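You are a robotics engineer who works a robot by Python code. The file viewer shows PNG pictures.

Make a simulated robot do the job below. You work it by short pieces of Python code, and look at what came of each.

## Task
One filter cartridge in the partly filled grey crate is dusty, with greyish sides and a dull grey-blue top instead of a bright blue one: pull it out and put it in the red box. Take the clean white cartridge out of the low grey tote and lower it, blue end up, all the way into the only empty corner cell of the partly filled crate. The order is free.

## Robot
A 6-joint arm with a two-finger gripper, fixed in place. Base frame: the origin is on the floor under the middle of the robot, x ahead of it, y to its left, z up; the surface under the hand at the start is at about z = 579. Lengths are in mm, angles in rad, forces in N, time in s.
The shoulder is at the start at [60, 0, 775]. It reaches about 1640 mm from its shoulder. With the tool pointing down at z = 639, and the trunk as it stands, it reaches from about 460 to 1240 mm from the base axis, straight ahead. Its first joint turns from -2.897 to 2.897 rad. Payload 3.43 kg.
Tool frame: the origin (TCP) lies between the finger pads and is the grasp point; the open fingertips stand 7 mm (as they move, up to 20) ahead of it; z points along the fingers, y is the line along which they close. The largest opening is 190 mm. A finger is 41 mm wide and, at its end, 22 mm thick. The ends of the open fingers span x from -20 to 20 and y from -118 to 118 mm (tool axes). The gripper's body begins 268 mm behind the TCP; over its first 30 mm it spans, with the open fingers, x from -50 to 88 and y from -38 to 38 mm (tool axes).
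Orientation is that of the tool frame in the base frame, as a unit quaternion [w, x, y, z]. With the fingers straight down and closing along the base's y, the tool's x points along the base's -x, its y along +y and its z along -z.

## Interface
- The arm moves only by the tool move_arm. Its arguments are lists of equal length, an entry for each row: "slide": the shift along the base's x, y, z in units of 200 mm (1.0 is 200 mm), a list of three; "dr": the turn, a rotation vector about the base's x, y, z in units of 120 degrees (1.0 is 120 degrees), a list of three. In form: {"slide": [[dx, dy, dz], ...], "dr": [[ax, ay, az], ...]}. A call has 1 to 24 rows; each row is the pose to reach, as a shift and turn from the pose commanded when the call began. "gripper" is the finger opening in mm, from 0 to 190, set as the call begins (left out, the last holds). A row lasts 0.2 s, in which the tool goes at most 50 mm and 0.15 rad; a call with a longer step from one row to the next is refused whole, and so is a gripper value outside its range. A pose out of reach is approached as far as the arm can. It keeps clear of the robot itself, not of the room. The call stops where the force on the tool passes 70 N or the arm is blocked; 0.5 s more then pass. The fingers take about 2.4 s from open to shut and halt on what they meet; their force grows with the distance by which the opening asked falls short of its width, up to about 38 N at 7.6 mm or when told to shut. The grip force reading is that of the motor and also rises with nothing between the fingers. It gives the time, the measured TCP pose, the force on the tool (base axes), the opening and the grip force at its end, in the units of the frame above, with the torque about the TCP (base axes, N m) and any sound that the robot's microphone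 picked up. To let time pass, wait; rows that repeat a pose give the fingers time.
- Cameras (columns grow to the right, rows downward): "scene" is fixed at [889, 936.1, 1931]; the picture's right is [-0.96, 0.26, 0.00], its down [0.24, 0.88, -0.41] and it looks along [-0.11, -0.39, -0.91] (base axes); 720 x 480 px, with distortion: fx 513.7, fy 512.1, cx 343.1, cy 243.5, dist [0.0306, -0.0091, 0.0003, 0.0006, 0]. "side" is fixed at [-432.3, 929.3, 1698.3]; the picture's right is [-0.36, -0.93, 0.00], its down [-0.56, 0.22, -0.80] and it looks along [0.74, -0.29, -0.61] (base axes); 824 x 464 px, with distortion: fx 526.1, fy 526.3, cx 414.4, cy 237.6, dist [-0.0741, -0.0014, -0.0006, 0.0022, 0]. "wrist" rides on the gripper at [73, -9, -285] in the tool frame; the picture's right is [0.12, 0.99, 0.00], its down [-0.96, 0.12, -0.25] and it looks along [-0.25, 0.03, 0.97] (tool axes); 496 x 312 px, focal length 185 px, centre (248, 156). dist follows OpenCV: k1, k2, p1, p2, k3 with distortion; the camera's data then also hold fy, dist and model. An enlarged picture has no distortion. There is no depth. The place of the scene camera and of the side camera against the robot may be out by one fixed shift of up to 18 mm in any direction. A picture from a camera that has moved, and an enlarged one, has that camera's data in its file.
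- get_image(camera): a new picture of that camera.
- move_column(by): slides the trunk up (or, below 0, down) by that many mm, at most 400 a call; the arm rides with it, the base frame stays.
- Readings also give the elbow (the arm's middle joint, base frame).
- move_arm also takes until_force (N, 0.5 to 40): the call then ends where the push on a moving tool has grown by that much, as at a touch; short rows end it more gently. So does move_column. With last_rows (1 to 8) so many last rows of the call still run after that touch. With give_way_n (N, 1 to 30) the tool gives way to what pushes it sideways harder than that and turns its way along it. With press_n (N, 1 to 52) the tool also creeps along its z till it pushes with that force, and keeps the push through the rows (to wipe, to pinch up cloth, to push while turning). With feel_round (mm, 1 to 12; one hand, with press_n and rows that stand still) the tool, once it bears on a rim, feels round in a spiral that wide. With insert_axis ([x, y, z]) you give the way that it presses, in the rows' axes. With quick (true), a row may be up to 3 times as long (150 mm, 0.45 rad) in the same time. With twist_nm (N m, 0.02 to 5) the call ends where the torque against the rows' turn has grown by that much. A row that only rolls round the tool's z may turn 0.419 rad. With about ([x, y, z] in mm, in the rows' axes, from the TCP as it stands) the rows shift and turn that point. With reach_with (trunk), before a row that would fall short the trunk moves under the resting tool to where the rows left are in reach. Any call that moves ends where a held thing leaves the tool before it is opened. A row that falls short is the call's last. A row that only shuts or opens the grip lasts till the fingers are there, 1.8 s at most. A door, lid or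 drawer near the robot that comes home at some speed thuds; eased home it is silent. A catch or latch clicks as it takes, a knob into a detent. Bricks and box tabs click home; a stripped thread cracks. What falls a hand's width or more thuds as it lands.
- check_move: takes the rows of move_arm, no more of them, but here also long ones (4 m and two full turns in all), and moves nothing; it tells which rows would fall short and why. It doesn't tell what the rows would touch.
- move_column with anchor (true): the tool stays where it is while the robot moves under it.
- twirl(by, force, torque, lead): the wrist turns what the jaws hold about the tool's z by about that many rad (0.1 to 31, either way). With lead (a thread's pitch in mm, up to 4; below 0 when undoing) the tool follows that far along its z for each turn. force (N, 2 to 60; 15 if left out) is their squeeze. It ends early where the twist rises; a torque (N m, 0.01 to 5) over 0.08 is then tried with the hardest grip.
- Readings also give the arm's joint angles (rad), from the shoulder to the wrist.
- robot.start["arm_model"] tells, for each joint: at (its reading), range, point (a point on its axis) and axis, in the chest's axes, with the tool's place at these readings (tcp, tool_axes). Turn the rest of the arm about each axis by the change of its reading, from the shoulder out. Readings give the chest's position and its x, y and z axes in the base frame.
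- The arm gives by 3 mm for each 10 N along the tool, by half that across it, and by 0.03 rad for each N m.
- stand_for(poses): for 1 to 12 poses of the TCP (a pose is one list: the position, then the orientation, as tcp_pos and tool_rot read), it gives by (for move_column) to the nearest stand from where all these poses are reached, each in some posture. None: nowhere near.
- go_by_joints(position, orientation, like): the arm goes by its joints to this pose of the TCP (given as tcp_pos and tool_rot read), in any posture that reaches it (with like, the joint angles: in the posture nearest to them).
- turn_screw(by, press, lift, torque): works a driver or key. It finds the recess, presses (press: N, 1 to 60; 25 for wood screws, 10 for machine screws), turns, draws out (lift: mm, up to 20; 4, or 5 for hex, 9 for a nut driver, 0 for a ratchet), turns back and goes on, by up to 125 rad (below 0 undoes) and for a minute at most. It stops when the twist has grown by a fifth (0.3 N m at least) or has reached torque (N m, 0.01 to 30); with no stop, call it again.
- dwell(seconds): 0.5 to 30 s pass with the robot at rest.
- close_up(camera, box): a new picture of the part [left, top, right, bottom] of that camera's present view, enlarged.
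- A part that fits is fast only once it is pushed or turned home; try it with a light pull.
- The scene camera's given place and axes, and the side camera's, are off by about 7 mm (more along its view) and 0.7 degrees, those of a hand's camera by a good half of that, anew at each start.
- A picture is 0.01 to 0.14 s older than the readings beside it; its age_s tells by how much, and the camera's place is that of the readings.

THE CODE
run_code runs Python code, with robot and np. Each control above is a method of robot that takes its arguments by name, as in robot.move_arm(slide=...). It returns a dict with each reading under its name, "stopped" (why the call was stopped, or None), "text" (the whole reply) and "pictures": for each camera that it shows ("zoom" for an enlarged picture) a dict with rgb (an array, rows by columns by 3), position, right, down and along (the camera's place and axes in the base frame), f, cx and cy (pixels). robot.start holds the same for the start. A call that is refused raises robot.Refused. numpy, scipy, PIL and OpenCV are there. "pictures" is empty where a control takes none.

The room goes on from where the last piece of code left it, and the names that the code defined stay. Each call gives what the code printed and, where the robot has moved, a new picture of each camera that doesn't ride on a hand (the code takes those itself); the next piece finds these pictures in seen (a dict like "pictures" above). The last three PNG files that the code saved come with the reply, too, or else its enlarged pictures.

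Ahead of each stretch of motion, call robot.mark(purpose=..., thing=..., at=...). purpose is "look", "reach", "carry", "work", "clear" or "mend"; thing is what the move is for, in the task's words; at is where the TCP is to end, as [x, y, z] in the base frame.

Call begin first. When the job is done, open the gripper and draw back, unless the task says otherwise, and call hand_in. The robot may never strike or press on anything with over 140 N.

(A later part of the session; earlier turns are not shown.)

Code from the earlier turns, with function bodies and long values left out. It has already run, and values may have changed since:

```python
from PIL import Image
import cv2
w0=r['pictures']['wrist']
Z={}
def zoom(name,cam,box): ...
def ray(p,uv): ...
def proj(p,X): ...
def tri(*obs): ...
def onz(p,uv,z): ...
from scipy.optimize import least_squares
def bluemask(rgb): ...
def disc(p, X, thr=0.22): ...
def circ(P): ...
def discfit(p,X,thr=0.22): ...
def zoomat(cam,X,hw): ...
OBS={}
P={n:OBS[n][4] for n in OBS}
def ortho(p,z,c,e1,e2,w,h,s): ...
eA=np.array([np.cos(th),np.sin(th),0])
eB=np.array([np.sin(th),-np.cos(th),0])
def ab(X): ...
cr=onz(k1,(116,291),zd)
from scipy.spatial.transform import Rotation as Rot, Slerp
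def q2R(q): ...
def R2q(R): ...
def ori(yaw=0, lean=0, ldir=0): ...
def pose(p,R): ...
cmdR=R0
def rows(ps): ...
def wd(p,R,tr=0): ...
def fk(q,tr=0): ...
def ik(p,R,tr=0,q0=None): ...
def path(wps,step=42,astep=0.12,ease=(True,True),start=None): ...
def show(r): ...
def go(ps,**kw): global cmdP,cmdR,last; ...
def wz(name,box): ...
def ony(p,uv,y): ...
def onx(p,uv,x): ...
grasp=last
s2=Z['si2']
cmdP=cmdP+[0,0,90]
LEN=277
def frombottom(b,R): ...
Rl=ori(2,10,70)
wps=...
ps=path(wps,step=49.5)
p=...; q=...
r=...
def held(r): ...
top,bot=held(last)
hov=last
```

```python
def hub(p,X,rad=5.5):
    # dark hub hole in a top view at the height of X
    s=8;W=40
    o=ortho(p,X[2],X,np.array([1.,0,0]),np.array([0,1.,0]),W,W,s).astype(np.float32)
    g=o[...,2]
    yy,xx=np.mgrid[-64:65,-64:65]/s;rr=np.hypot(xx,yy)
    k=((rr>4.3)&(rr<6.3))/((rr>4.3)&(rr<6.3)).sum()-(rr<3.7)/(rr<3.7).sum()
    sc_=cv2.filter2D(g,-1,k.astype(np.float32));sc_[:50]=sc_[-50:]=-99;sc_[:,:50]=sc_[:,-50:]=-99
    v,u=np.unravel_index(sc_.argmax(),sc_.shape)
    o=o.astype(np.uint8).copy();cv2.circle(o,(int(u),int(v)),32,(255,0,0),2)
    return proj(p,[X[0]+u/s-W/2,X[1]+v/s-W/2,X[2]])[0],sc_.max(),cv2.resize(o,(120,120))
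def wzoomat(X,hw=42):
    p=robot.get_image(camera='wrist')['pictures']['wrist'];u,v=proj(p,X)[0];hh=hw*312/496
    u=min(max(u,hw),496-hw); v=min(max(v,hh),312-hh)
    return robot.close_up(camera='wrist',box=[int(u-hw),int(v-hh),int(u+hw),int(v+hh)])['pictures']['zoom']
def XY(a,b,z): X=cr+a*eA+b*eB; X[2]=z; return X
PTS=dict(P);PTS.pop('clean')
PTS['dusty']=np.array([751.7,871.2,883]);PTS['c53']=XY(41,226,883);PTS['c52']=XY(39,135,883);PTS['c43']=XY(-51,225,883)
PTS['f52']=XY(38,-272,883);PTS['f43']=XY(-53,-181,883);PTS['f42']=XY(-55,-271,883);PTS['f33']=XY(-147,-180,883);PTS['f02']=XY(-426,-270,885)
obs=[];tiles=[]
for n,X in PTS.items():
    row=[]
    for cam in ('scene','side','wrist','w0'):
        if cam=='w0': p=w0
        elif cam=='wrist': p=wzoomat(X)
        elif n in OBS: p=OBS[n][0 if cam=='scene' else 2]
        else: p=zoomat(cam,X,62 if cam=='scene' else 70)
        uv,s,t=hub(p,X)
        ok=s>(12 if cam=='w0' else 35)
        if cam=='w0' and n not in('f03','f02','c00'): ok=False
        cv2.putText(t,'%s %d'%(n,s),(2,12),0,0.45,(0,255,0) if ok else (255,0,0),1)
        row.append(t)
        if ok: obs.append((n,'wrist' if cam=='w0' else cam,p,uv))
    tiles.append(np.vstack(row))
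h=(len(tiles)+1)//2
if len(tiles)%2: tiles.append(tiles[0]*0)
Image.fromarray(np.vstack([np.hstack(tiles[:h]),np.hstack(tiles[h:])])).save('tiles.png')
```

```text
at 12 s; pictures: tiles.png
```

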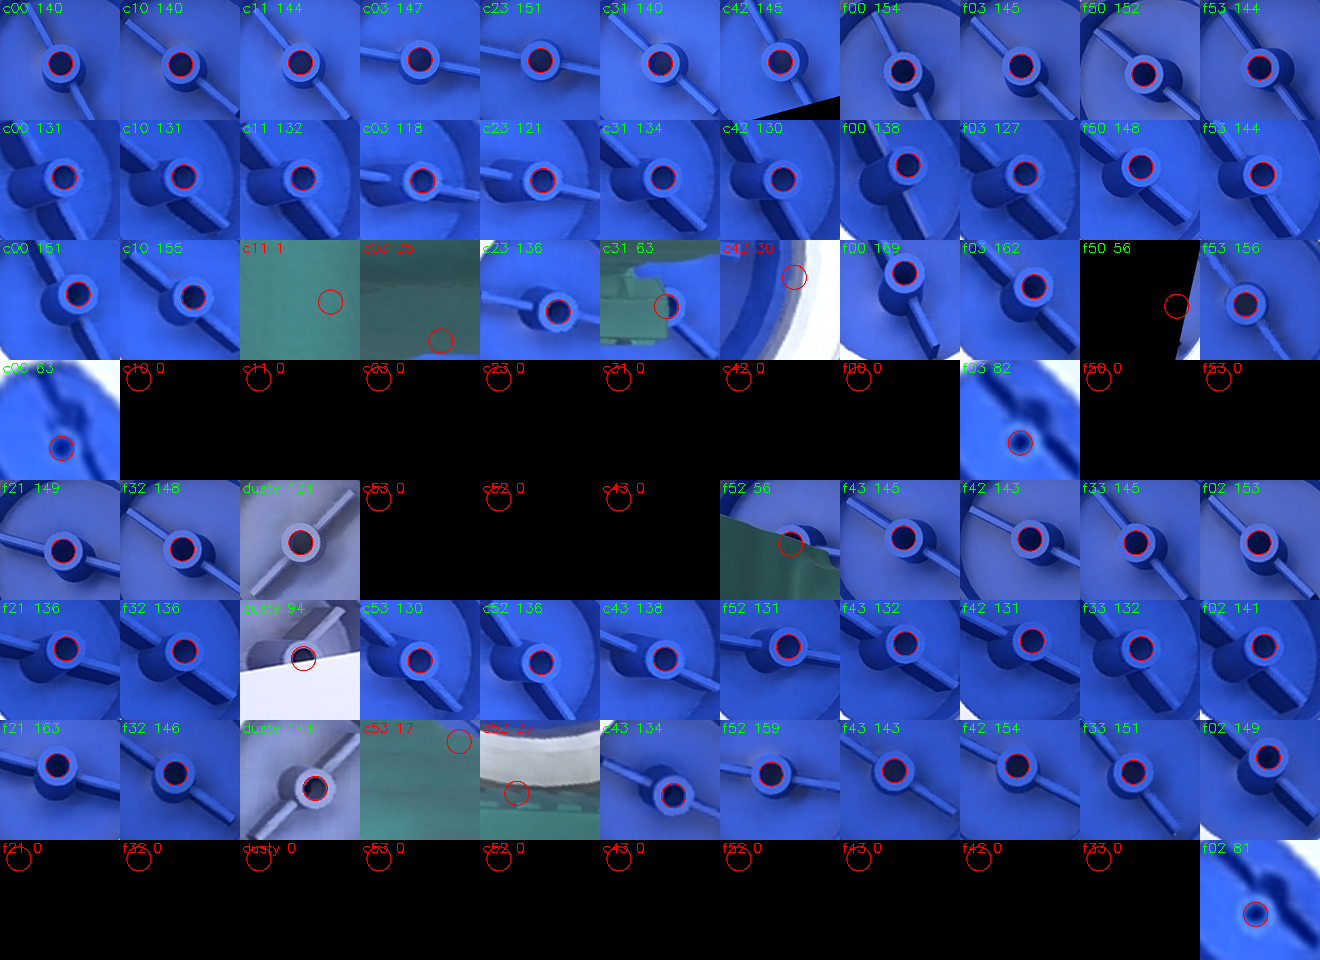

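```python
bad={('c31','wrist'),('f50','wrist'),('f52','scene'),('dusty','side')}
O=[o for o in obs if (o[0],o[1]) not in bad and o[0] not in('c53','c52')]
O.append(('dusty','side',Z['si_d'],hub(Z['si_d'],PTS['dusty'])[0]))
Xc=np.array([890,124,874.]);PTS['clean']=Xc
for cam,k in [('scene','sc_cl'),('side','si1'),('wrist','w_f'),('wrist','w1')]: O.append(('clean',cam,Z[k],hub(Z[k],Xc)[0]))
# held hub: (reading, camera, picture, uv)
lift={'tcp_pos':[896.0,125.8,958.3],'tool_rot':[0,-0.001,1,-0.001]}
H=[]
for rd,cam,k in [(grasp,'side','si2'),(grasp,'wrist','w2'),(lift,'side','si3'),(lift,'wrist','w3'),(hov,'scene','sc4'),(hov,'side','si4'),(hov,'wrist','w4')]:
    uv,s,_=hub(Z[k],held(rd)[0]);print(k,uv,s);H.append((rd,cam,Z[k],uv))
def corr(p,x):
    B=np.array([p['right'],p['down'],p['along']]).T
    U,_,Vt=np.linalg.svd(B);B=U@Vt
    q=dict(p);q['position']=p['position']+B@x[:3];B2=B@Rot.from_rotvec(x[3:6]/1000).as_matrix()
    q['right'],q['down'],q['along']=B2.T;return q
CI={'scene':0,'side':6,'wrist':12}
def solve():
    global CAL,OFF,XS
    names=sorted({o[0] for o in O})
    def res(x):
        out=[];X={n:x[21+3*i:24+3*i] for i,n in enumerate(names)}
        def e(cam,p,uv,Y,sg):
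            q=corr(p,x[CI[cam]:CI[cam]+6]);d=(Y-q['position'])@q['along']
            return (proj(q,Y)[0]-uv)*d/q['f']/sg
        for n,cam,p,uv in O: out+=list(e(cam,p,uv,X[n],(2.0 if p is w0 else 1.0) if cam=='wrist' else 0.3))
        for rd,cam,p,uv in H: out+=list(e(cam,p,uv,np.array(rd['tcp_pos'])+q2R(rd['tool_rot']).apply(x[18:21]),0.9))
        out+=list(x[0:3]/10)+list(x[3:6]/10)+list(x[6:9]/10)+list(x[9:12]/10)+list(x[12:15]/4)+list(x[15:18]/6)+list((x[18:21]-[4.5,0,-5])/[1.5,0.5,3])
        zc=np.array([X[n][2] for n in names if n!='clean']);out+=list((zc-zc.mean())/0.4)
        return np.array(out)
    x0=np.r_[np.zeros(18),[4.5,0,-5],np.concatenate([PTS[n] for n in names])]
    r=least_squares(res,x0,loss='soft_l1');x=r.x
    CAL={c:x[i:i+6] for c,i in CI.items()};OFF=x[18:21];XS={n:x[21+3*i:24+3*i] for i,n in enumerate(names)}
    print({c:v.round(1) for c,v in CAL.items()},OFF.round(1),'rms',np.sqrt(np.mean(r.fun**2)).round(2),'held res',r.fun[2*len(O):2*len(O)+2*len(H)].round(1))
solve()
for n in XS: print(n,XS[n].round(1),(XS[n]-PTS[n]).round(1))
def C(k,cam): return corr(Z[k],CAL[cam])
def crate():
    global cr,eA,eB
    K1,K2,KB,KD=C('sc_k','scene'),C('si_k','side'),C('sc_b','scene'),C('sc_d','scene')
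    X,e=tri((KB,(60,343)),(K2,(421,184)));zd=X[2];print('divider',X,e)
    cr=onz(K1,(116,291),zd)
    d=onz(KB,(60,343),zd)-onz(KD,(283,98),zd);d2=onz(K2,(449,343),908)-onz(K2,(765,0),908)
    th=(np.arctan2(d[1],d[0])+np.arctan2(d2[1],d2[0]))/2;print('cr',cr,np.degrees([np.arctan2(d[1],d[0]),np.arctan2(d2[1],d2[0])]))
    eA=np.array([np.cos(th),np.sin(th),0]); eB=np.array([np.sin(th),-np.cos(th),0])
    for z in (904,908,912):
        print(z,[ab(onz(K1,q,z)) for q in [(349,0),(590,135),(621,192),(514,481)]],[ab(onz(K2,q,z)) for q in [(449,343),(765,0),(0,192),(415,349)]])
    print([ab(onz(K1,q,zd)) for q in [(210,71),(359,433)]],ab(onz(K1,(273,255),zd-181)))
crate()
```

```text
si2 [421.12633748 232.74948162] 128.55608
w2 [249.95641688 151.70442518] 146.45549
si3 [434.88654194  55.42055037] 124.951454
w3 [249.89092363 151.91132676] 147.52446
sc4 [481.27057132 155.21435636] 142.05092
si4 [402.77972017  60.16155944] 119.66498
w4 [249.52014941 175.79742853] 154.23566
{'scene': array([ -1.9,   3.4,  -9.6,   1.8,   3.4, -12.7]), 'side': array([ 2.2,  6.6, -3.3,  4.8, -5. ,  1.2]), 'wrist': array([-1.2, -2.5,  2.7,  1.8,  6.1, -1.4])} [ 4.2  0.  -6.1] rms 0.28 held res [-0.7 -0.2  0.7 -0.1 -0.2 -0.1 -1.4  0.2 -0.1 -0.1  0.2  0.1 -0.1 -1.1]
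c00 [753.5 620.4 889.4] [-2.2  5.4  4.8]
c03 [941.8 804.6 889.3] [-3.8  7.   6.4]
c10 [689.5 681.6 889.2] [-3.1  5.2  5.1]
c11 [754.1 744.8 889.3] [-3.5  5.6  5.5]
c23 [816.7 935.2 889.3] [-5.1  6.1  6.7]
c31 [624.1 876.3 889.3] [-5.3  4.8  6.2]
c42 [ 622.7 1004.3  889.3] [-6.4  4.8  7. ]
c43 [ 688.9 1068.9  889.3] [-4.3  4.8  6.3]
clean [891.  126.7 875.3] [1.  2.7 1.3]
dusty [747.1 877.1 889.3] [-4.6  5.9  6.3]
f00 [467.  329.4 889.2] [-0.9  2.1  3.8]
f02 [595.4 452.5 889.3] [-2.2  2.   4.3]
f03 [660.5 516.4 889.3] [-1.6  4.4  4.3]
f21 [404.  525.5 889.3] [-3.   2.9  4.9]
f32 [402.6 652.4 889.3] [-4.3  3.2  5.5]
f33 [462.4 715.9 889.3] [-6.2  2.2  6.3]
f42 [336.5 716.2 889.3] [-2.7 -0.5  6.3]
f43 [397.6 780.8 889.3] [-4.9  0.1  6.3]
f50 [141.9 655.6 889.2] [-6.1  1.9  6.7]
f52 [270.  783.7 889.3] [-3.9  0.8  6.3]
f53 [330.7 850.3 889.3] [-7.   3.2  7.4]
divider [617.1 944.2 789.1] [0.5, 0.5]
cr [488.49566174 947.21047357 789.1       ] [134.62919293 134.4286378 ]
904 [array([   3.3, -100.4]), array([ 89.1, -99.8]), array([104.1, -87.3]), array([103.8,  16.6])] [array([ 81.7, -85. ]), array([-193.6,  -85.5]), array([ 89.6, 177.9]), array([ 91.1, -73.2])]
908 [array([  2.1, -98.9]), array([ 87.7, -98.3]), array([102.6, -85.9]), array([102.3,  17.6])] [array([ 84.6, -87.9]), array([-189.4,  -88.4]), array([ 92.3, 173.5]), array([ 93.8, -76.2])]
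912 [array([  1. , -97.4]), array([ 86.2, -96.8]), array([101.1, -84.5]), array([100.8,  18.7])] [array([ 87.4, -90.9]), array([-185.2,  -91.4]), array([ 95.1, 169.2]), array([ 96.6, -79.2])]
[array([ -0. , -91.3]), array([93.8,  0.1])] [ 97.  -92.7]
at 12 s; pictures: none, as the robot has not moved
```

```python
LEN=275
def frombottom(b,R): return np.array(b,float)-R.apply([4.2,0,LEN])
def report(ps):
    q=None
    for p,R in ps:
        q,e=ik(p,R,90,q);b=p+R.apply([4.2,0,LEN]);d=R.apply([0,0,1])
        at=lambda z:ab(b+d*(z-b[2])/d[2])
        F=np.array([ab(p+R.apply([sx*16.5,sy*69.5,0])) for sx in(-1,1) for sy in(-1,1)])
        print(p.round(),'bot',ab(b),b[2].round(),'@rim',at(915),'@div',at(789),'fing',F[:,0].max(),F[:,1].min(),wd(p,R,90),q[[3,5]].round(2),round(e,1))
Ra=ori(2,6,70);Rb=ori(2.5,0.5,70)
ps=path([(frombottom(XY(34,-33,885),Ra),Ra),(frombottom(XY(46,-45,808),Rb),Rb)],step=28,astep=0.05)
report(ps)
t=robot.check_move(**rows(ps))['text'];print(t)
if 'every row' in t:
    r=go(ps)
    def overlay(k,cam,rd):
        p=C(k,cam);im=Z[k]['rgb'].copy();T=np.array(rd['tcp_pos']);R=q2R(rd['tool_rot'])
        t=np.linspace(0,2*np.pi,48)
        for rad,zz in((34.7,LEN-3),(39.4,-6.1)):
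            for u,v in proj(p,T+R.apply(np.c_[4.2+rad*np.cos(t),rad*np.sin(t),zz+0*t])): cv2.circle(im,(int(round(u)),int(round(v))),1,(255,0,0),-1)
        Image.fromarray(im).save(k+'.png')
    zoom('sc5','scene',[495,345,675,465]);overlay('sc5','scene',last)
    zoom('si5','side',[150,190,410,340]);overlay('si5','side',last)
    wz('w5',[188,95,308,170]);overlay('w5','wrist',last)
```

```text
[ 448.  907. 1213.] bot [ 22.2 -19.4] 942.0 @rim [ 24.1 -15.3] @div [33.2  3.8] fing 61.8 -115.6 1190 [0.64 1.72] 0.0
[ 444.  911. 1197.] bot [ 26.  -23.8] 925.0 @rim [ 26.6 -22.4] @div [34.8 -5.4] fing 67.6 -116.1 1188 [0.66 1.72] 0.0
[ 438.  917. 1175.] bot [ 31.  -29.6] 902.0 @rim [ 30.3 -31.1] @div [ 37.  -16.9] fing 75.7 -115.7 1186 [0.67 1.71] 0.0
[ 435.  923. 1152.] bot [ 35.1 -34.3] 878.0 @rim [ 33.6 -37.5] @div [ 38.9 -26.4] fing 83.1 -114.0 1185 [0.67 1.72] 0.0
[ 431.  930. 1129.] bot [ 39.  -38.4] 855.0 @rim [ 37.2 -42.1] @div [ 41.  -34.3] fing 90.4 -111.3 1186 [0.67 1.72] 0.0
[ 429.  938. 1107.] bot [ 42.7 -42. ] 832.0 @rim [ 41.3 -45. ] @div [ 43.4 -40.5] fing 97.6 -107.8 1189 [0.65 1.74] 0.0
[ 428.  944. 1091.] bot [ 45.  -44.1] 816.0 @rim [ 44.2 -45.8] @div [ 45.2 -43.6] fing 102.5 -104.6 1192 [0.63 1.75] 0.0
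[ 428.  946. 1083.] bot [ 46. -45.] 808.0 @rim [ 45.6 -45.8] @div [ 46.1 -44.9] fing 104.8 -102.8 1193 [0.62 1.76] 0.0
every row is in reach
{'stopped': None, 'clock': 13.7, 'tcp_pos': [428.2, 945.9, 1082.5], 'tool_rot': [0.001, -0.021, 1.0, 0.004], 'force': [0.6, -0.6, -2.4], 'wrist_torque': [0.0, 0.01, -0.04], 'width': 78.5, 'finger_force': 38.3, 'joint angles': [-1.197, 0.749, 0.0, 0.621, 0.003, 1.763, 1.157], 'trunk travel left (down, up)': [-240.0, 0.0]}
{"joints allow a turn about the tool's z of": [1.745, -4.014]}
sc5 (482, 720, 3) {'position': array([ 889. ,  936.1, 1931. ]), 'right': array([-0.9649,  0.2626,  0.    ]), 'down': array([ 0.2397,  0.8808, -0.4082]), 'along': array([-0.1072, -0.3939, -0.9129]), 'f': 2066.7, 'cx': -602.1, 'cy': -404.4, 'age_s': 0.041}
si5 (460, 824, 3) {'position': array([-432.3,  929.3, 1698.3]), 'right': array([-0.3635, -0.9316,  0.    ]), 'down': array([-0.5644,  0.2202, -0.7956]), 'along': array([ 0.7412, -0.2892, -0.6058]), 'f': 1574.1, 'cx': 824.9, 'cy': 145.4, 'age_s': 0.028}
w5 (312, 496, 3) {'position': array([ 354.4,  930. , 1368. ]), 'right': array([-0.1584,  0.9873,  0.0087]), 'down': array([0.9567, 0.1513, 0.2488]), 'along': array([ 0.2443,  0.0477, -0.9686]), 'f': 764.2, 'cx': 248.0, 'cy': 253.1, 'age_s': 0.03}
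at 14 s; pictures: scene, side, sc5.png, si5.png, w5.png
```

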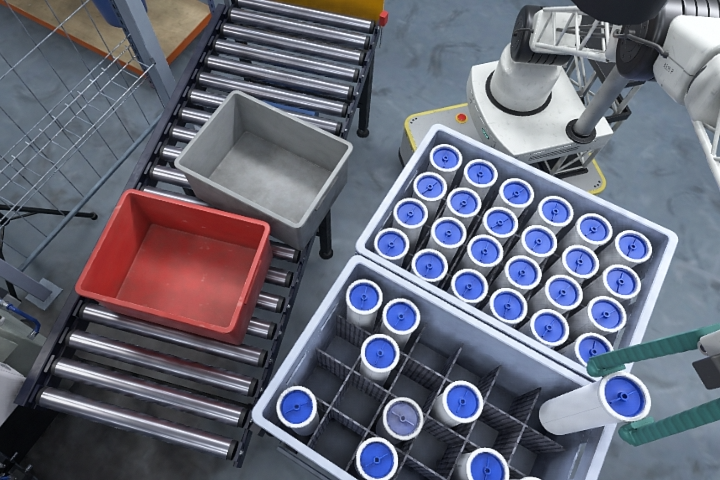

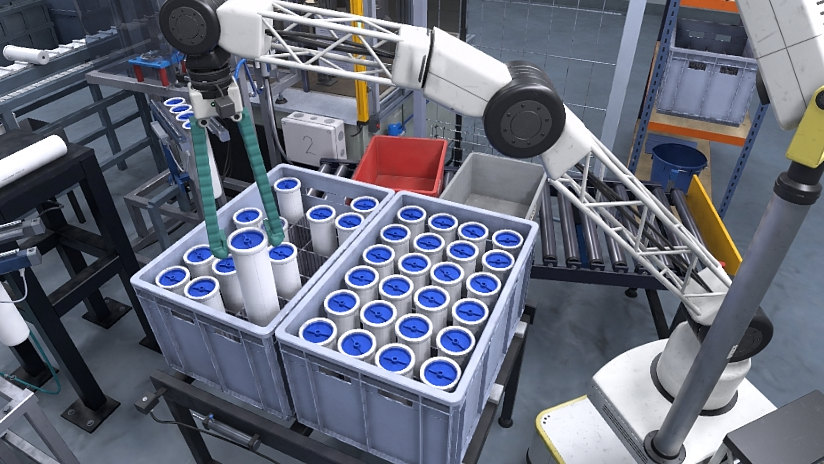

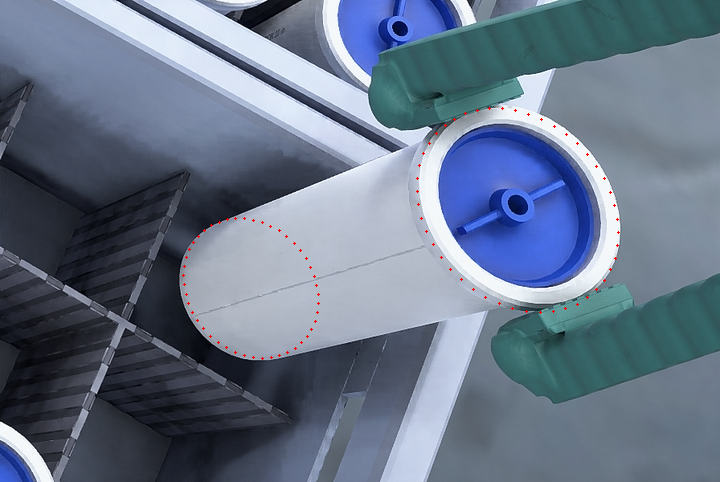

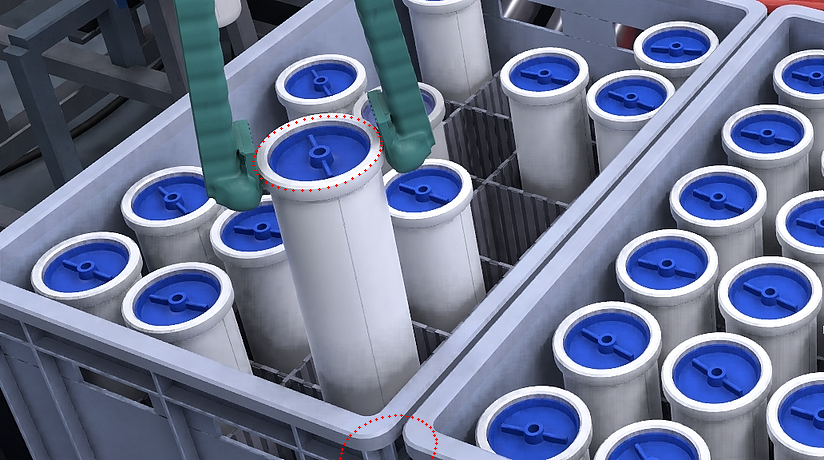

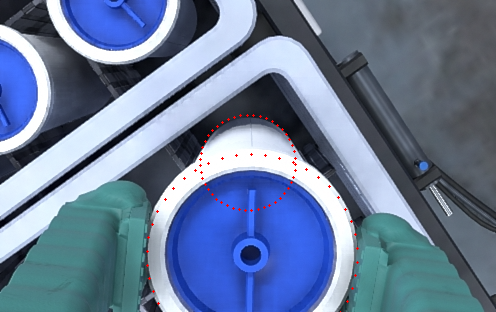

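```python
entry=last
ims=[]
for k,rd in (('w2',grasp),('w4',hov),('w5',entry)):
    overlay(k,'wrist',rd);p=Z[k]
    c=np.array([p['cx'],p['cy']-0.17*p['f']]);h=0.09*p['f']
    ims.append(np.array(Image.open(k+'.png').crop((int(c[0]-h),int(c[1]-h),int(c[0]+h),int(c[1]+h))).resize((450,450),Image.LANCZOS)))
overlay('sc4','scene',hov);overlay('si4','side',hov)
Image.fromarray(np.hstack(ims)).save('cmp.png')
```

```text
at 14 s; pictures: sc4.png, si4.png, cmp.png
```

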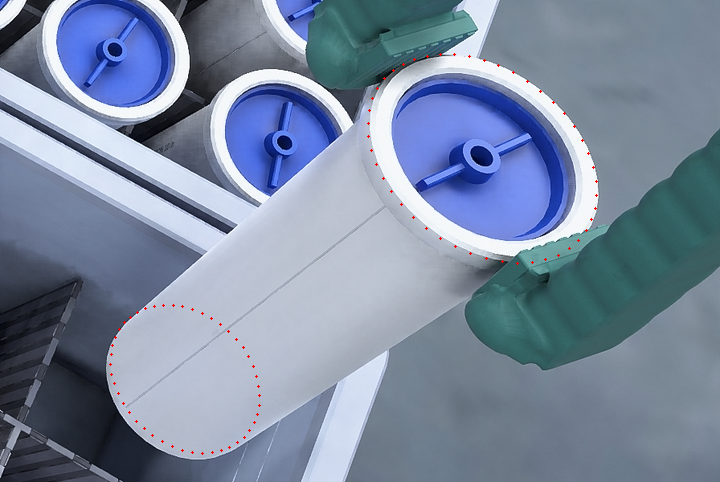

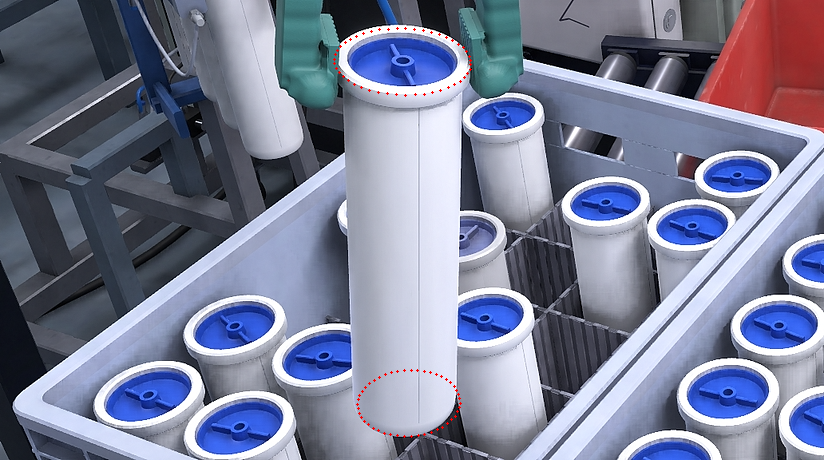

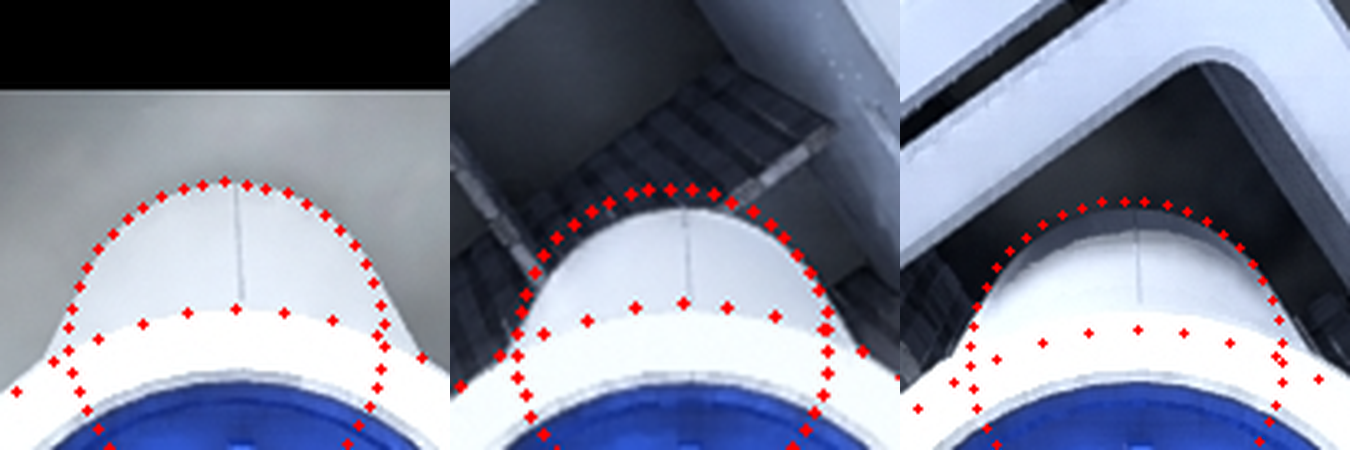

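```python
def axispose(a,b,lean,zb,yaw=2.5):
    R=ori(yaw,lean,179.5);d=R.apply([0,0,1]);X=XY(a,b,789)
    return frombottom(X+d*(zb-789)/d[2],R),R
ps=path([axispose(46,-45.5,0.6,770),axispose(43,-43,3,715),axispose(41,-41,4.6,668)],step=24,astep=0.05)
report(ps);report([axispose(40.5,-40.5,4.8,608)])
r=go(ps)
zoom('sc6','scene',[505,350,655,450]);overlay('sc6','scene',last)
zoom('si6','side',[190,255,340,345]);overlay('si6','side',last)
wz('w6',[178,90,318,190]);overlay('w6','wrist',last)
```

```text
[ 428.  947. 1075.] bot [ 46.  -45.2] 800.0 @rim [ 45.7 -45.7] @div [ 46.1 -45.1] fing 105.0 -102.2 1191 [0.64 1.75] 0.0
[ 429.  948. 1059.] bot [ 46.1 -45.5] 784.0 @rim [ 45.5 -45.2] @div [ 46.  -45.5] fing 104.8 -100.5 1185 [0.67 1.72] 0.0
[ 432.  948. 1035.] bot [ 46.1 -45.7] 760.0 @rim [ 44.4 -43.9] @div [ 45.8 -45.3] fing 102.9 -98.2 1177 [0.73 1.68] 0.0
[ 438.  948. 1012.] bot [ 45.7 -45.5] 738.0 @rim [ 41.4 -41.2] @div [ 44.4 -44.2] fing 98.9 -94.5 1170 [0.77 1.64] 0.0
[442. 948. 990.] bot [ 45.7 -45.7] 715.0 @rim [ 38.3 -38.3] @div [ 43. -43.] fing 95.4 -91.2 1163 [0.81 1.6 ] 0.0
[445. 948. 966.] bot [ 46.6 -46.6] 692.0 @rim [ 36.1 -36.1] @div [ 42. -42.] fing 93.4 -89.3 1155 [0.85 1.57] 0.0
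[447. 948. 950.] bot [ 47.4 -47.4] 676.0 @rim [ 34.5 -34.5] @div [ 41.3 -41.3] fing 92.4 -88.3 1149 [0.87 1.54] 0.0
[447. 948. 942.] bot [ 47.9 -47.9] 668.0 @rim [ 33.8 -33.8] @div [ 41. -41.] fing 92.1 -87.9 1147 [0.89 1.53] 0.0
[443. 948. 882.] bot [ 51.3 -51.2] 608.0 @rim [ 33. -33.] @div [ 40.5 -40.5] fing 94.8 -90.6 1121 [1.   1.42] 0.0
{'stopped': None, 'clock': 16.1, 'tcp_pos': [446.4, 947.4, 942.3], 'tool_rot': [-0.04, -0.022, 0.999, 0.001], 'force': [0.5, 0.4, -3.1], 'wrist_torque': [0.02, -0.02, 0.01], 'width': 78.5, 'finger_force': 37.7, 'joint angles': [-1.155, 0.756, 0.0, 0.888, 0.073, 1.529, 1.11], 'trunk travel left (down, up)': [-240.0, 0.0]}
{"joints allow a turn about the tool's z of": [1.745, -4.014]}
sc6 (482, 720, 3) {'position': array([ 889. ,  936.1, 1931. ]), 'right': array([-0.9649,  0.2626,  0.    ]), 'down': array([ 0.2397,  0.8808, -0.4082]), 'along': array([-0.1072, -0.3939, -0.9129]), 'f': 2476.9, 'cx': -770.2, 'cy': -508.9, 'age_s': 0.031}
si6 (460, 824, 3) {'position': array([-432.3,  929.3, 1698.3]), 'right': array([-0.3635, -0.9316,  0.    ]), 'down': array([-0.5644,  0.2202, -0.7956]), 'along': array([ 0.7412, -0.2892, -0.6058]), 'f': 2625.5, 'cx': 1169.6, 'cy': -86.9, 'age_s': 0.018}
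w6 (312, 496, 3) {'position': array([ 394.9,  935.2, 1233. ]), 'right': array([-0.1593,  0.9872,  0.0134]), 'down': array([0.973 , 0.1546, 0.1714]), 'along': array([ 0.1672,  0.0404, -0.9851]), 'f': 576.9, 'cx': 248.0, 'cy': 205.9, 'age_s': 0.02}
at 16 s; pictures: scene, side, sc6.png, si6.png, w6.png
```

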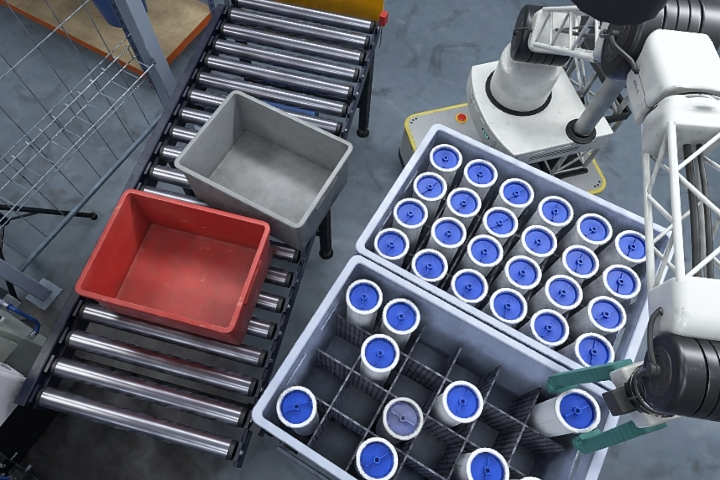

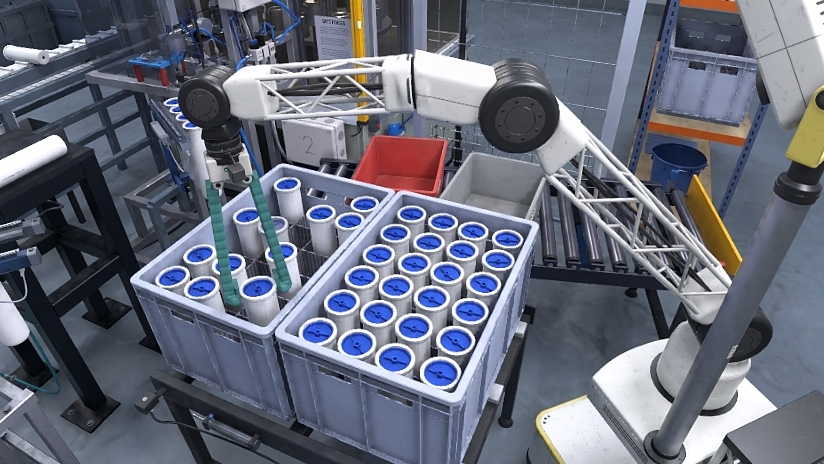

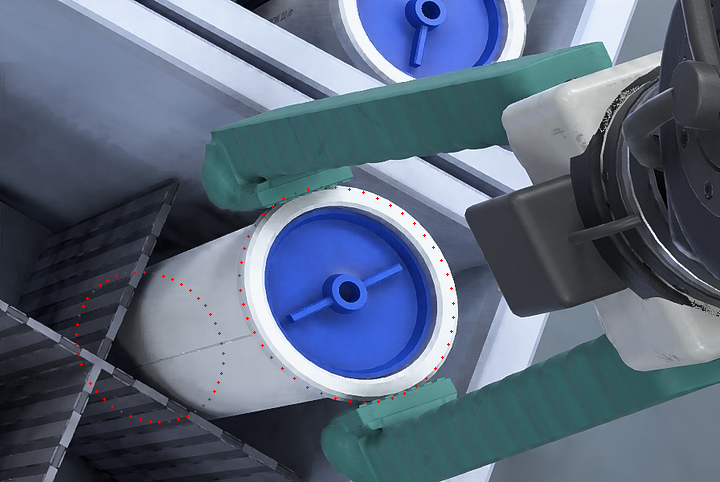

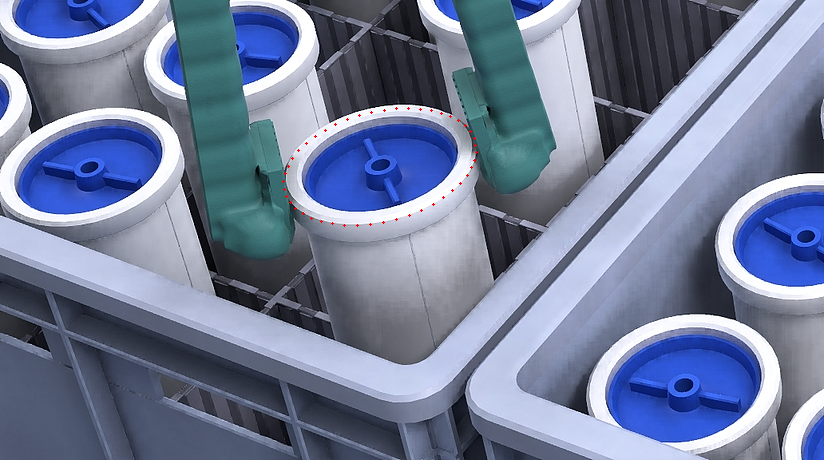

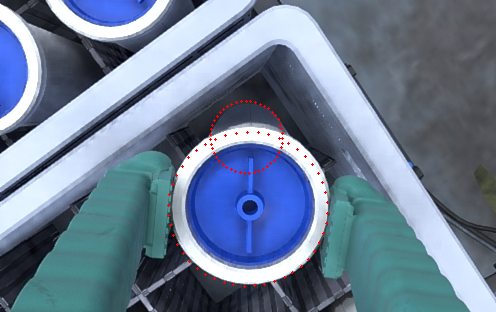

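```python
ps=[axispose(40.3,-40.3,4.8,z) for z in (655,640,625,618,615,612.5,610,607.5,605,602.5)]
r=go(ps,until_force=4)
print(held(last))
zoom('sc7','scene',[505,350,655,450]);overlay('sc7','scene',last)
zoom('si7','side',[190,265,340,355]);overlay('si7','side',last)
wz('w7',[178,90,318,190]);overlay('w7','wrist',last)
```

```text
clock: 19.8
tcp_pos: [444.1, 947.2, 884.7]
tool_rot: [-0.04, -0.021, 0.999, 0.002]
force: [0.5, 0.4, -3.4]
wrist_torque: [0.0, -0.03, 0.0]
width: 78.5
finger_force: 37.8
joint angles: [-1.157, 0.757, 0.0, 0.998, 0.075, 1.417, 1.103]
elbow: [269.6, 477.2, 1346.6]
joints allow a turn about the tool's z of: [1.92, -4.014]
trunk travel left (down, up): [-239.0, 1.0]
chest position: [-0.4, 0.3, 864.5]
chest axes: [[1.0, 0.0, -0.0001], [0.0, 1.0, -0.0006], [0.0001, 0.0006, 1.0]]
stopped in row 10: the force on the tool changed by as much as was asked; the commanded pose now lies on the row's line, as far along as the tool got
{'stopped': "stopped in row 10: the force on the tool changed by as much as was asked; the commanded pose now lies on the row's line, as far along as the tool got", 'clock': 19.8, 'tcp_pos': [444.1, 947.2, 884.7], 'tool_rot': [-0.04, -0.021, 0.999, 0.002], 'force': [0.5, 0.4, -3.4], 'wrist_torque': [0.0, -0.03, 0.0], 'width': 78.5, 'finger_force': 37.8, 'joint angles': [-1.157, 0.757, 0.0, 0.998, 0.075, 1.417, 1.103], 'trunk travel left (down, up)': [-239.0, 1.0]}
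{"joints allow a turn about the tool's z of": [1.92, -4.014], 'stopped in row 10': "the force on the tool changed by as much as was asked; the commanded pose now lies on the row's line, as far along as the tool got"}
(array([440.01836975, 946.99889825, 890.04320621]), array([417.61828016, 947.64734842, 610.9414049 ]))
sc7 (482, 720, 3) {'position': array([ 889. ,  936.1, 1931. ]), 'right': array([-0.9649,  0.2626,  0.    ]), 'down': array([ 0.2397,  0.8808, -0.4082]), 'along': array([-0.1072, -0.3939, -0.9129]), 'f': 2476.9, 'cx': -770.2, 'cy': -508.9, 'age_s': 0.031}
si7 (460, 824, 3) {'position': array([-432.3,  929.3, 1698.3]), 'right': array([-0.3635, -0.9316,  0.    ]), 'down': array([-0.5644,  0.2202, -0.7956]), 'along': array([ 0.7412, -0.2892, -0.6058]), 'f': 2620.4, 'cx': 1168.7, 'cy': -137.0, 'age_s': 0.019}
w7 (312, 496, 3) {'position': array([ 393.1,  934.4, 1172.8]), 'right': array([-0.1587,  0.9873,  0.014 ]), 'down': array([0.973 , 0.1539, 0.1718]), 'along': array([ 0.1675,  0.0408, -0.9851]), 'f': 576.9, 'cx': 248.0, 'cy': 205.9, 'age_s': 0.021}
at 20 s; pictures: scene, side, sc7.png, si7.png, w7.png
```

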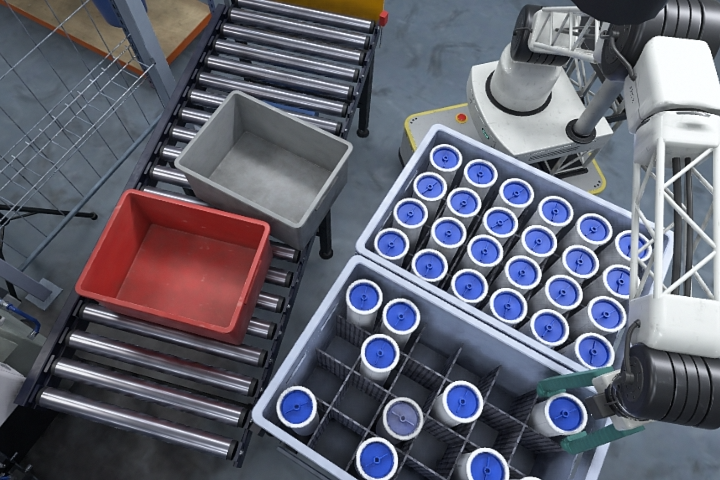

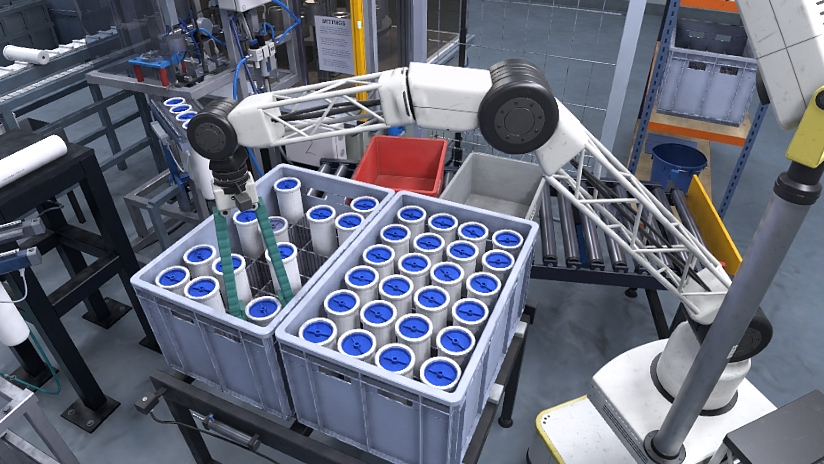

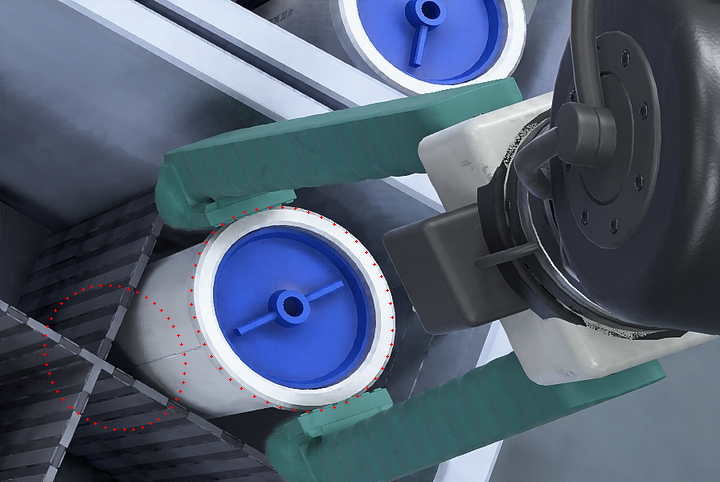

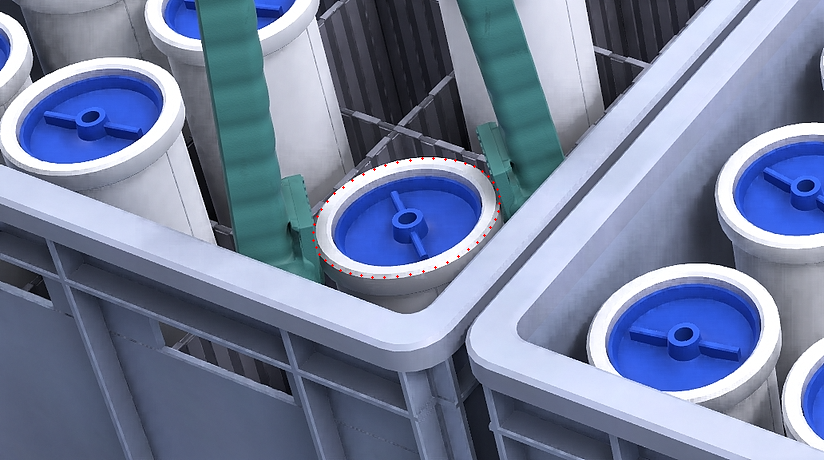

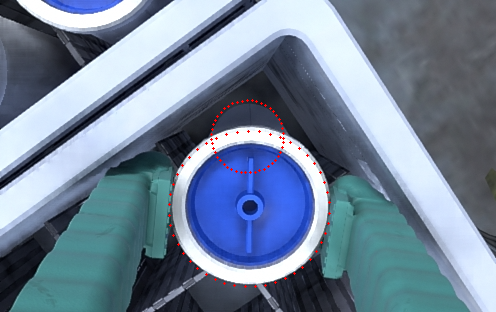

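```python
robot.mark(purpose='clear',thing='clean white cartridge',at=[462,946,955])
r=go([(cmdP,cmdR)],gripper=85)
p0=cmdP.copy()
r=go(path([(p0+[6,0,25],cmdR),(p0+[18,-1,70],cmdR)],step=30))
zoom('sc8','scene',[505,350,655,450])
zoom('si8','side',[190,265,340,355])
wz('w8',[178,90,318,190])
X=XY(50,-50,889.3)
hs=[(C(k,c),hub(C(k,c),X)[0]) for k,c in (('sc8','scene'),('si8','side'),('w8','wrist'))]
X,e=tri(*hs);print(X,e,ab(X))
```

```text
{'stopped': None, 'clock': 20.8, 'tcp_pos': [443.1, 946.3, 884.7], 'tool_rot': [-0.04, -0.021, 0.999, 0.002], 'force': [1.1, 3.5, 0.0], 'wrist_torque': [0.03, 0.01, 0.04], 'width': 85.0, 'finger_force': 0.1, 'joint angles': [-1.157, 0.757, 0.0, 0.998, 0.073, 1.415, 1.103], 'trunk travel left (down, up)': [-239.0, 1.0]}
{'mean force': [0.2, 1.01, -0.54], "joints allow a turn about the tool's z of": [1.92, -4.014]}
{'stopped': None, 'clock': 22.5, 'tcp_pos': [460.5, 946.5, 955.4], 'tool_rot': [-0.04, -0.021, 0.999, 0.002], 'force': [0.4, 0.5, -0.8], 'wrist_torque': [-0.02, 0.02, -0.03], 'width': 85.0, 'finger_force': 0.0, 'joint angles': [-1.141, 0.768, 0.0, 0.84, 0.073, 1.566, 1.098], 'trunk travel left (down, up)': [-239.0, 1.0]}
{"joints allow a turn about the tool's z of": [1.92, -4.014]}
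sc8 (482, 720, 3) {'position': array([ 889. ,  936.1, 1931. ]), 'right': array([-0.9649,  0.2626,  0.    ]), 'down': array([ 0.2397,  0.8808, -0.4082]), 'along': array([-0.1072, -0.3939, -0.9129]), 'f': 2476.9, 'cx': -770.2, 'cy': -508.9, 'age_s': 0.049}
si8 (460, 824, 3) {'position': array([-432.3,  929.3, 1698.3]), 'right': array([-0.3635, -0.9316,  0.    ]), 'down': array([-0.5644,  0.2202, -0.7956]), 'along': array([ 0.7412, -0.2892, -0.6058]), 'f': 2620.4, 'cx': 1168.7, 'cy': -137.0, 'age_s': 0.036}
w8 (312, 496, 3) {'position': array([ 411.1,  933.6, 1245.1]), 'right': array([-0.1586,  0.9872,  0.0144]), 'down': array([0.9732, 0.1539, 0.1705]), 'along': array([ 0.1662,  0.041 , -0.9853]), 'f': 576.9, 'cx': 248.0, 'cy': 205.9, 'age_s': 0.038}
[420.5 950.  889.3] [0.3, 0.2, 0.4] [ 49.7 -46.5]
at 23 s; pictures: scene, side, sc8.png, si8.png, w8.png
```

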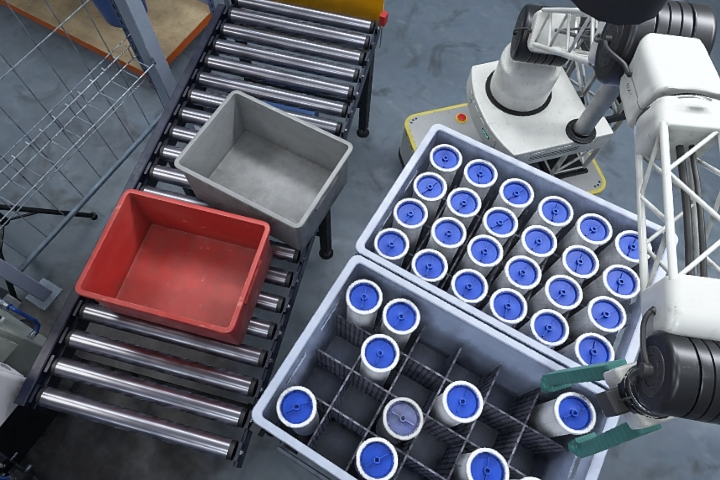

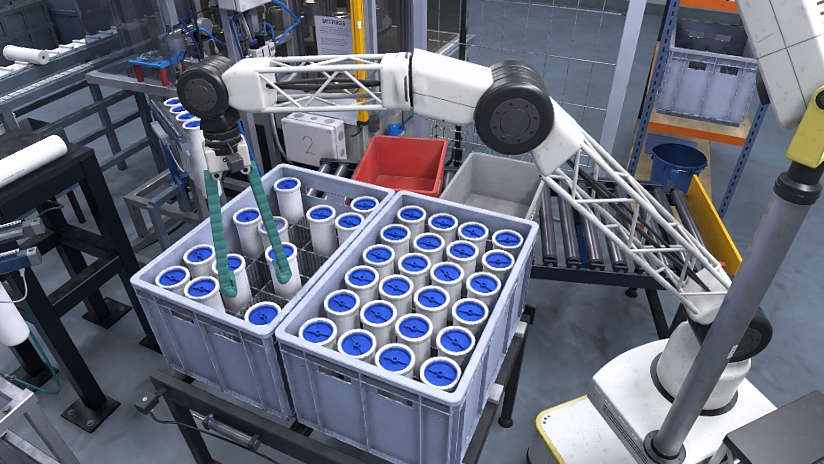

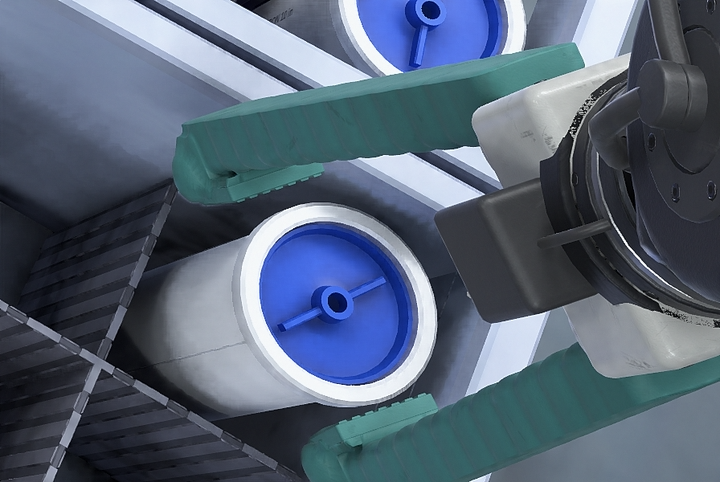

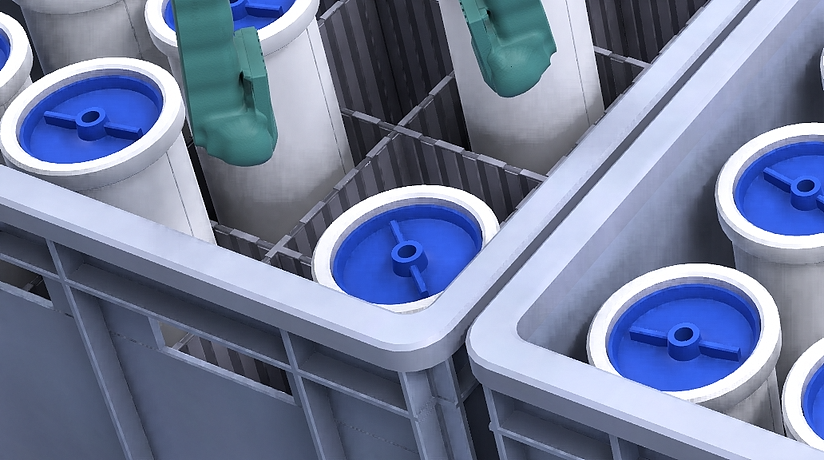

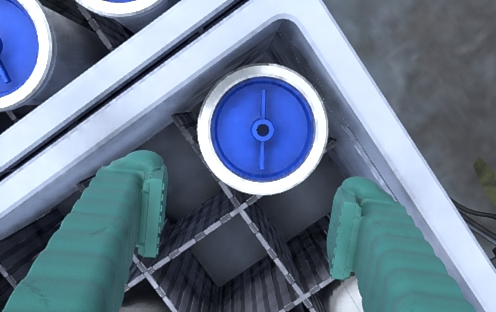

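```python
D=XS['dusty'].copy();Rd=ori(44.5,28,44.5)
G=D+[0,0,-7]
print(G,wd(G+[0,0,345],Rd,90),ik(G+[0,0,345],Rd,90))
ps=path([((600,905,968),ori(24,14,48)),(G+[-22,-8,62],ori(43,27,44.5)),(G+[-2,-1,25],Rd),(G,Rd)],step=40,astep=0.12)
q=None
for p,R in ps:
    q,e=ik(p,R,90,q);print(p.round(),q.round(2),round(e,1))
t=robot.check_move(**rows(ps))['text'];print(t)
if 'every row' in t:
    robot.mark(purpose='reach',thing='dusty filter cartridge',at=G.round(1).tolist())
    r=go(ps,gripper=112)
    wz('w9',[168,105,328,205])
    for nm,cam,hw in [('sc9','scene',70),('si9','side',70)]:
        Z[nm]=zoomat(cam,D,hw);Image.fromarray(Z[nm]['rgb']).save(nm+'.png')
    W=C('w9','wrist');uv,s,_=hub(W,D);X=onz(W,uv,889.3);print(X,s,q2R(last['tool_rot']).inv().apply(X-last['tcp_pos']))
```

```text
[747.05638103 877.1029301  882.27897047] 1175 (array([-0.93322989,  0.59128859,  0.        ,  0.73912535, -0.07541792,
        1.32810697,  0.15630831]), np.float64(2.7212651168790077e-13))
[472. 943. 957.] [-1.13  0.75  0.    0.87  0.06  1.53  1.06] 0.0
[493. 937. 962.] [-1.12  0.72  0.    0.92  0.04  1.47  0.99] 0.0
[524. 927. 965.] [-1.1   0.68  0.    0.99  0.01  1.37  0.89] 0.0
[556. 918. 967.] [-1.08  0.65  0.    1.06 -0.02  1.28  0.79] 0.0
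[588. 909. 968.] [-1.06  0.62  0.    1.13 -0.05  1.18  0.69] 0.0
[621. 899. 967.] [-1.04  0.59  0.    1.19 -0.07  1.08  0.59] 0.0
[652. 888. 964.] [-1.01  0.57  0.    1.25 -0.09  0.98  0.48] 0.0
[685. 877. 958.] [-0.98  0.55  0.    1.32 -0.11  0.88  0.38] 0.0
[719. 869. 947.] [-0.95  0.55  0.    1.37 -0.11  0.78  0.27] 0.0
[742. 874. 920.] [-0.94  0.57  0.    1.38 -0.11  0.71  0.23] 0.0
[746. 877. 895.] [-0.93  0.59  0.    1.4  -0.12  0.67  0.23] 0.0
[747. 877. 882.] [-0.93  0.6   0.    1.41 -0.12  0.65  0.23] 0.0
every row is in reach
{'stopped': None, 'clock': 25.4, 'tcp_pos': [746.6, 877.6, 881.1], 'tool_rot': [0.222, -0.368, 0.898, 0.091], 'force': [0.4, -1.2, -0.6], 'wrist_torque': [0.01, -0.01, -0.01], 'width': 112.3, 'finger_force': 0.1, 'joint angles': [-0.934, 0.597, 0.0, 1.41, -0.119, 0.658, 0.232], 'trunk travel left (down, up)': [-239.0, 1.0]}
{"joints allow a turn about the tool's z of": [2.793, -3.142]}
w9 (312, 496, 3) {'position': array([ 611.5,  731. , 1099.3]), 'right': array([-0.7725,  0.6325, -0.0566]), 'down': array([0.4426, 0.6   , 0.6665]), 'along': array([ 0.4555,  0.4897, -0.7435]), 'f': 573.2, 'cx': 248.0, 'cy': 159.1, 'age_s': 0.013}
[745.16786651 876.46301438 889.3       ] 128.46022 [-2.21224641  0.195366   -8.10256383]
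at 25 s; pictures: scene, side, w9.png, sc9.png, si9.png
```

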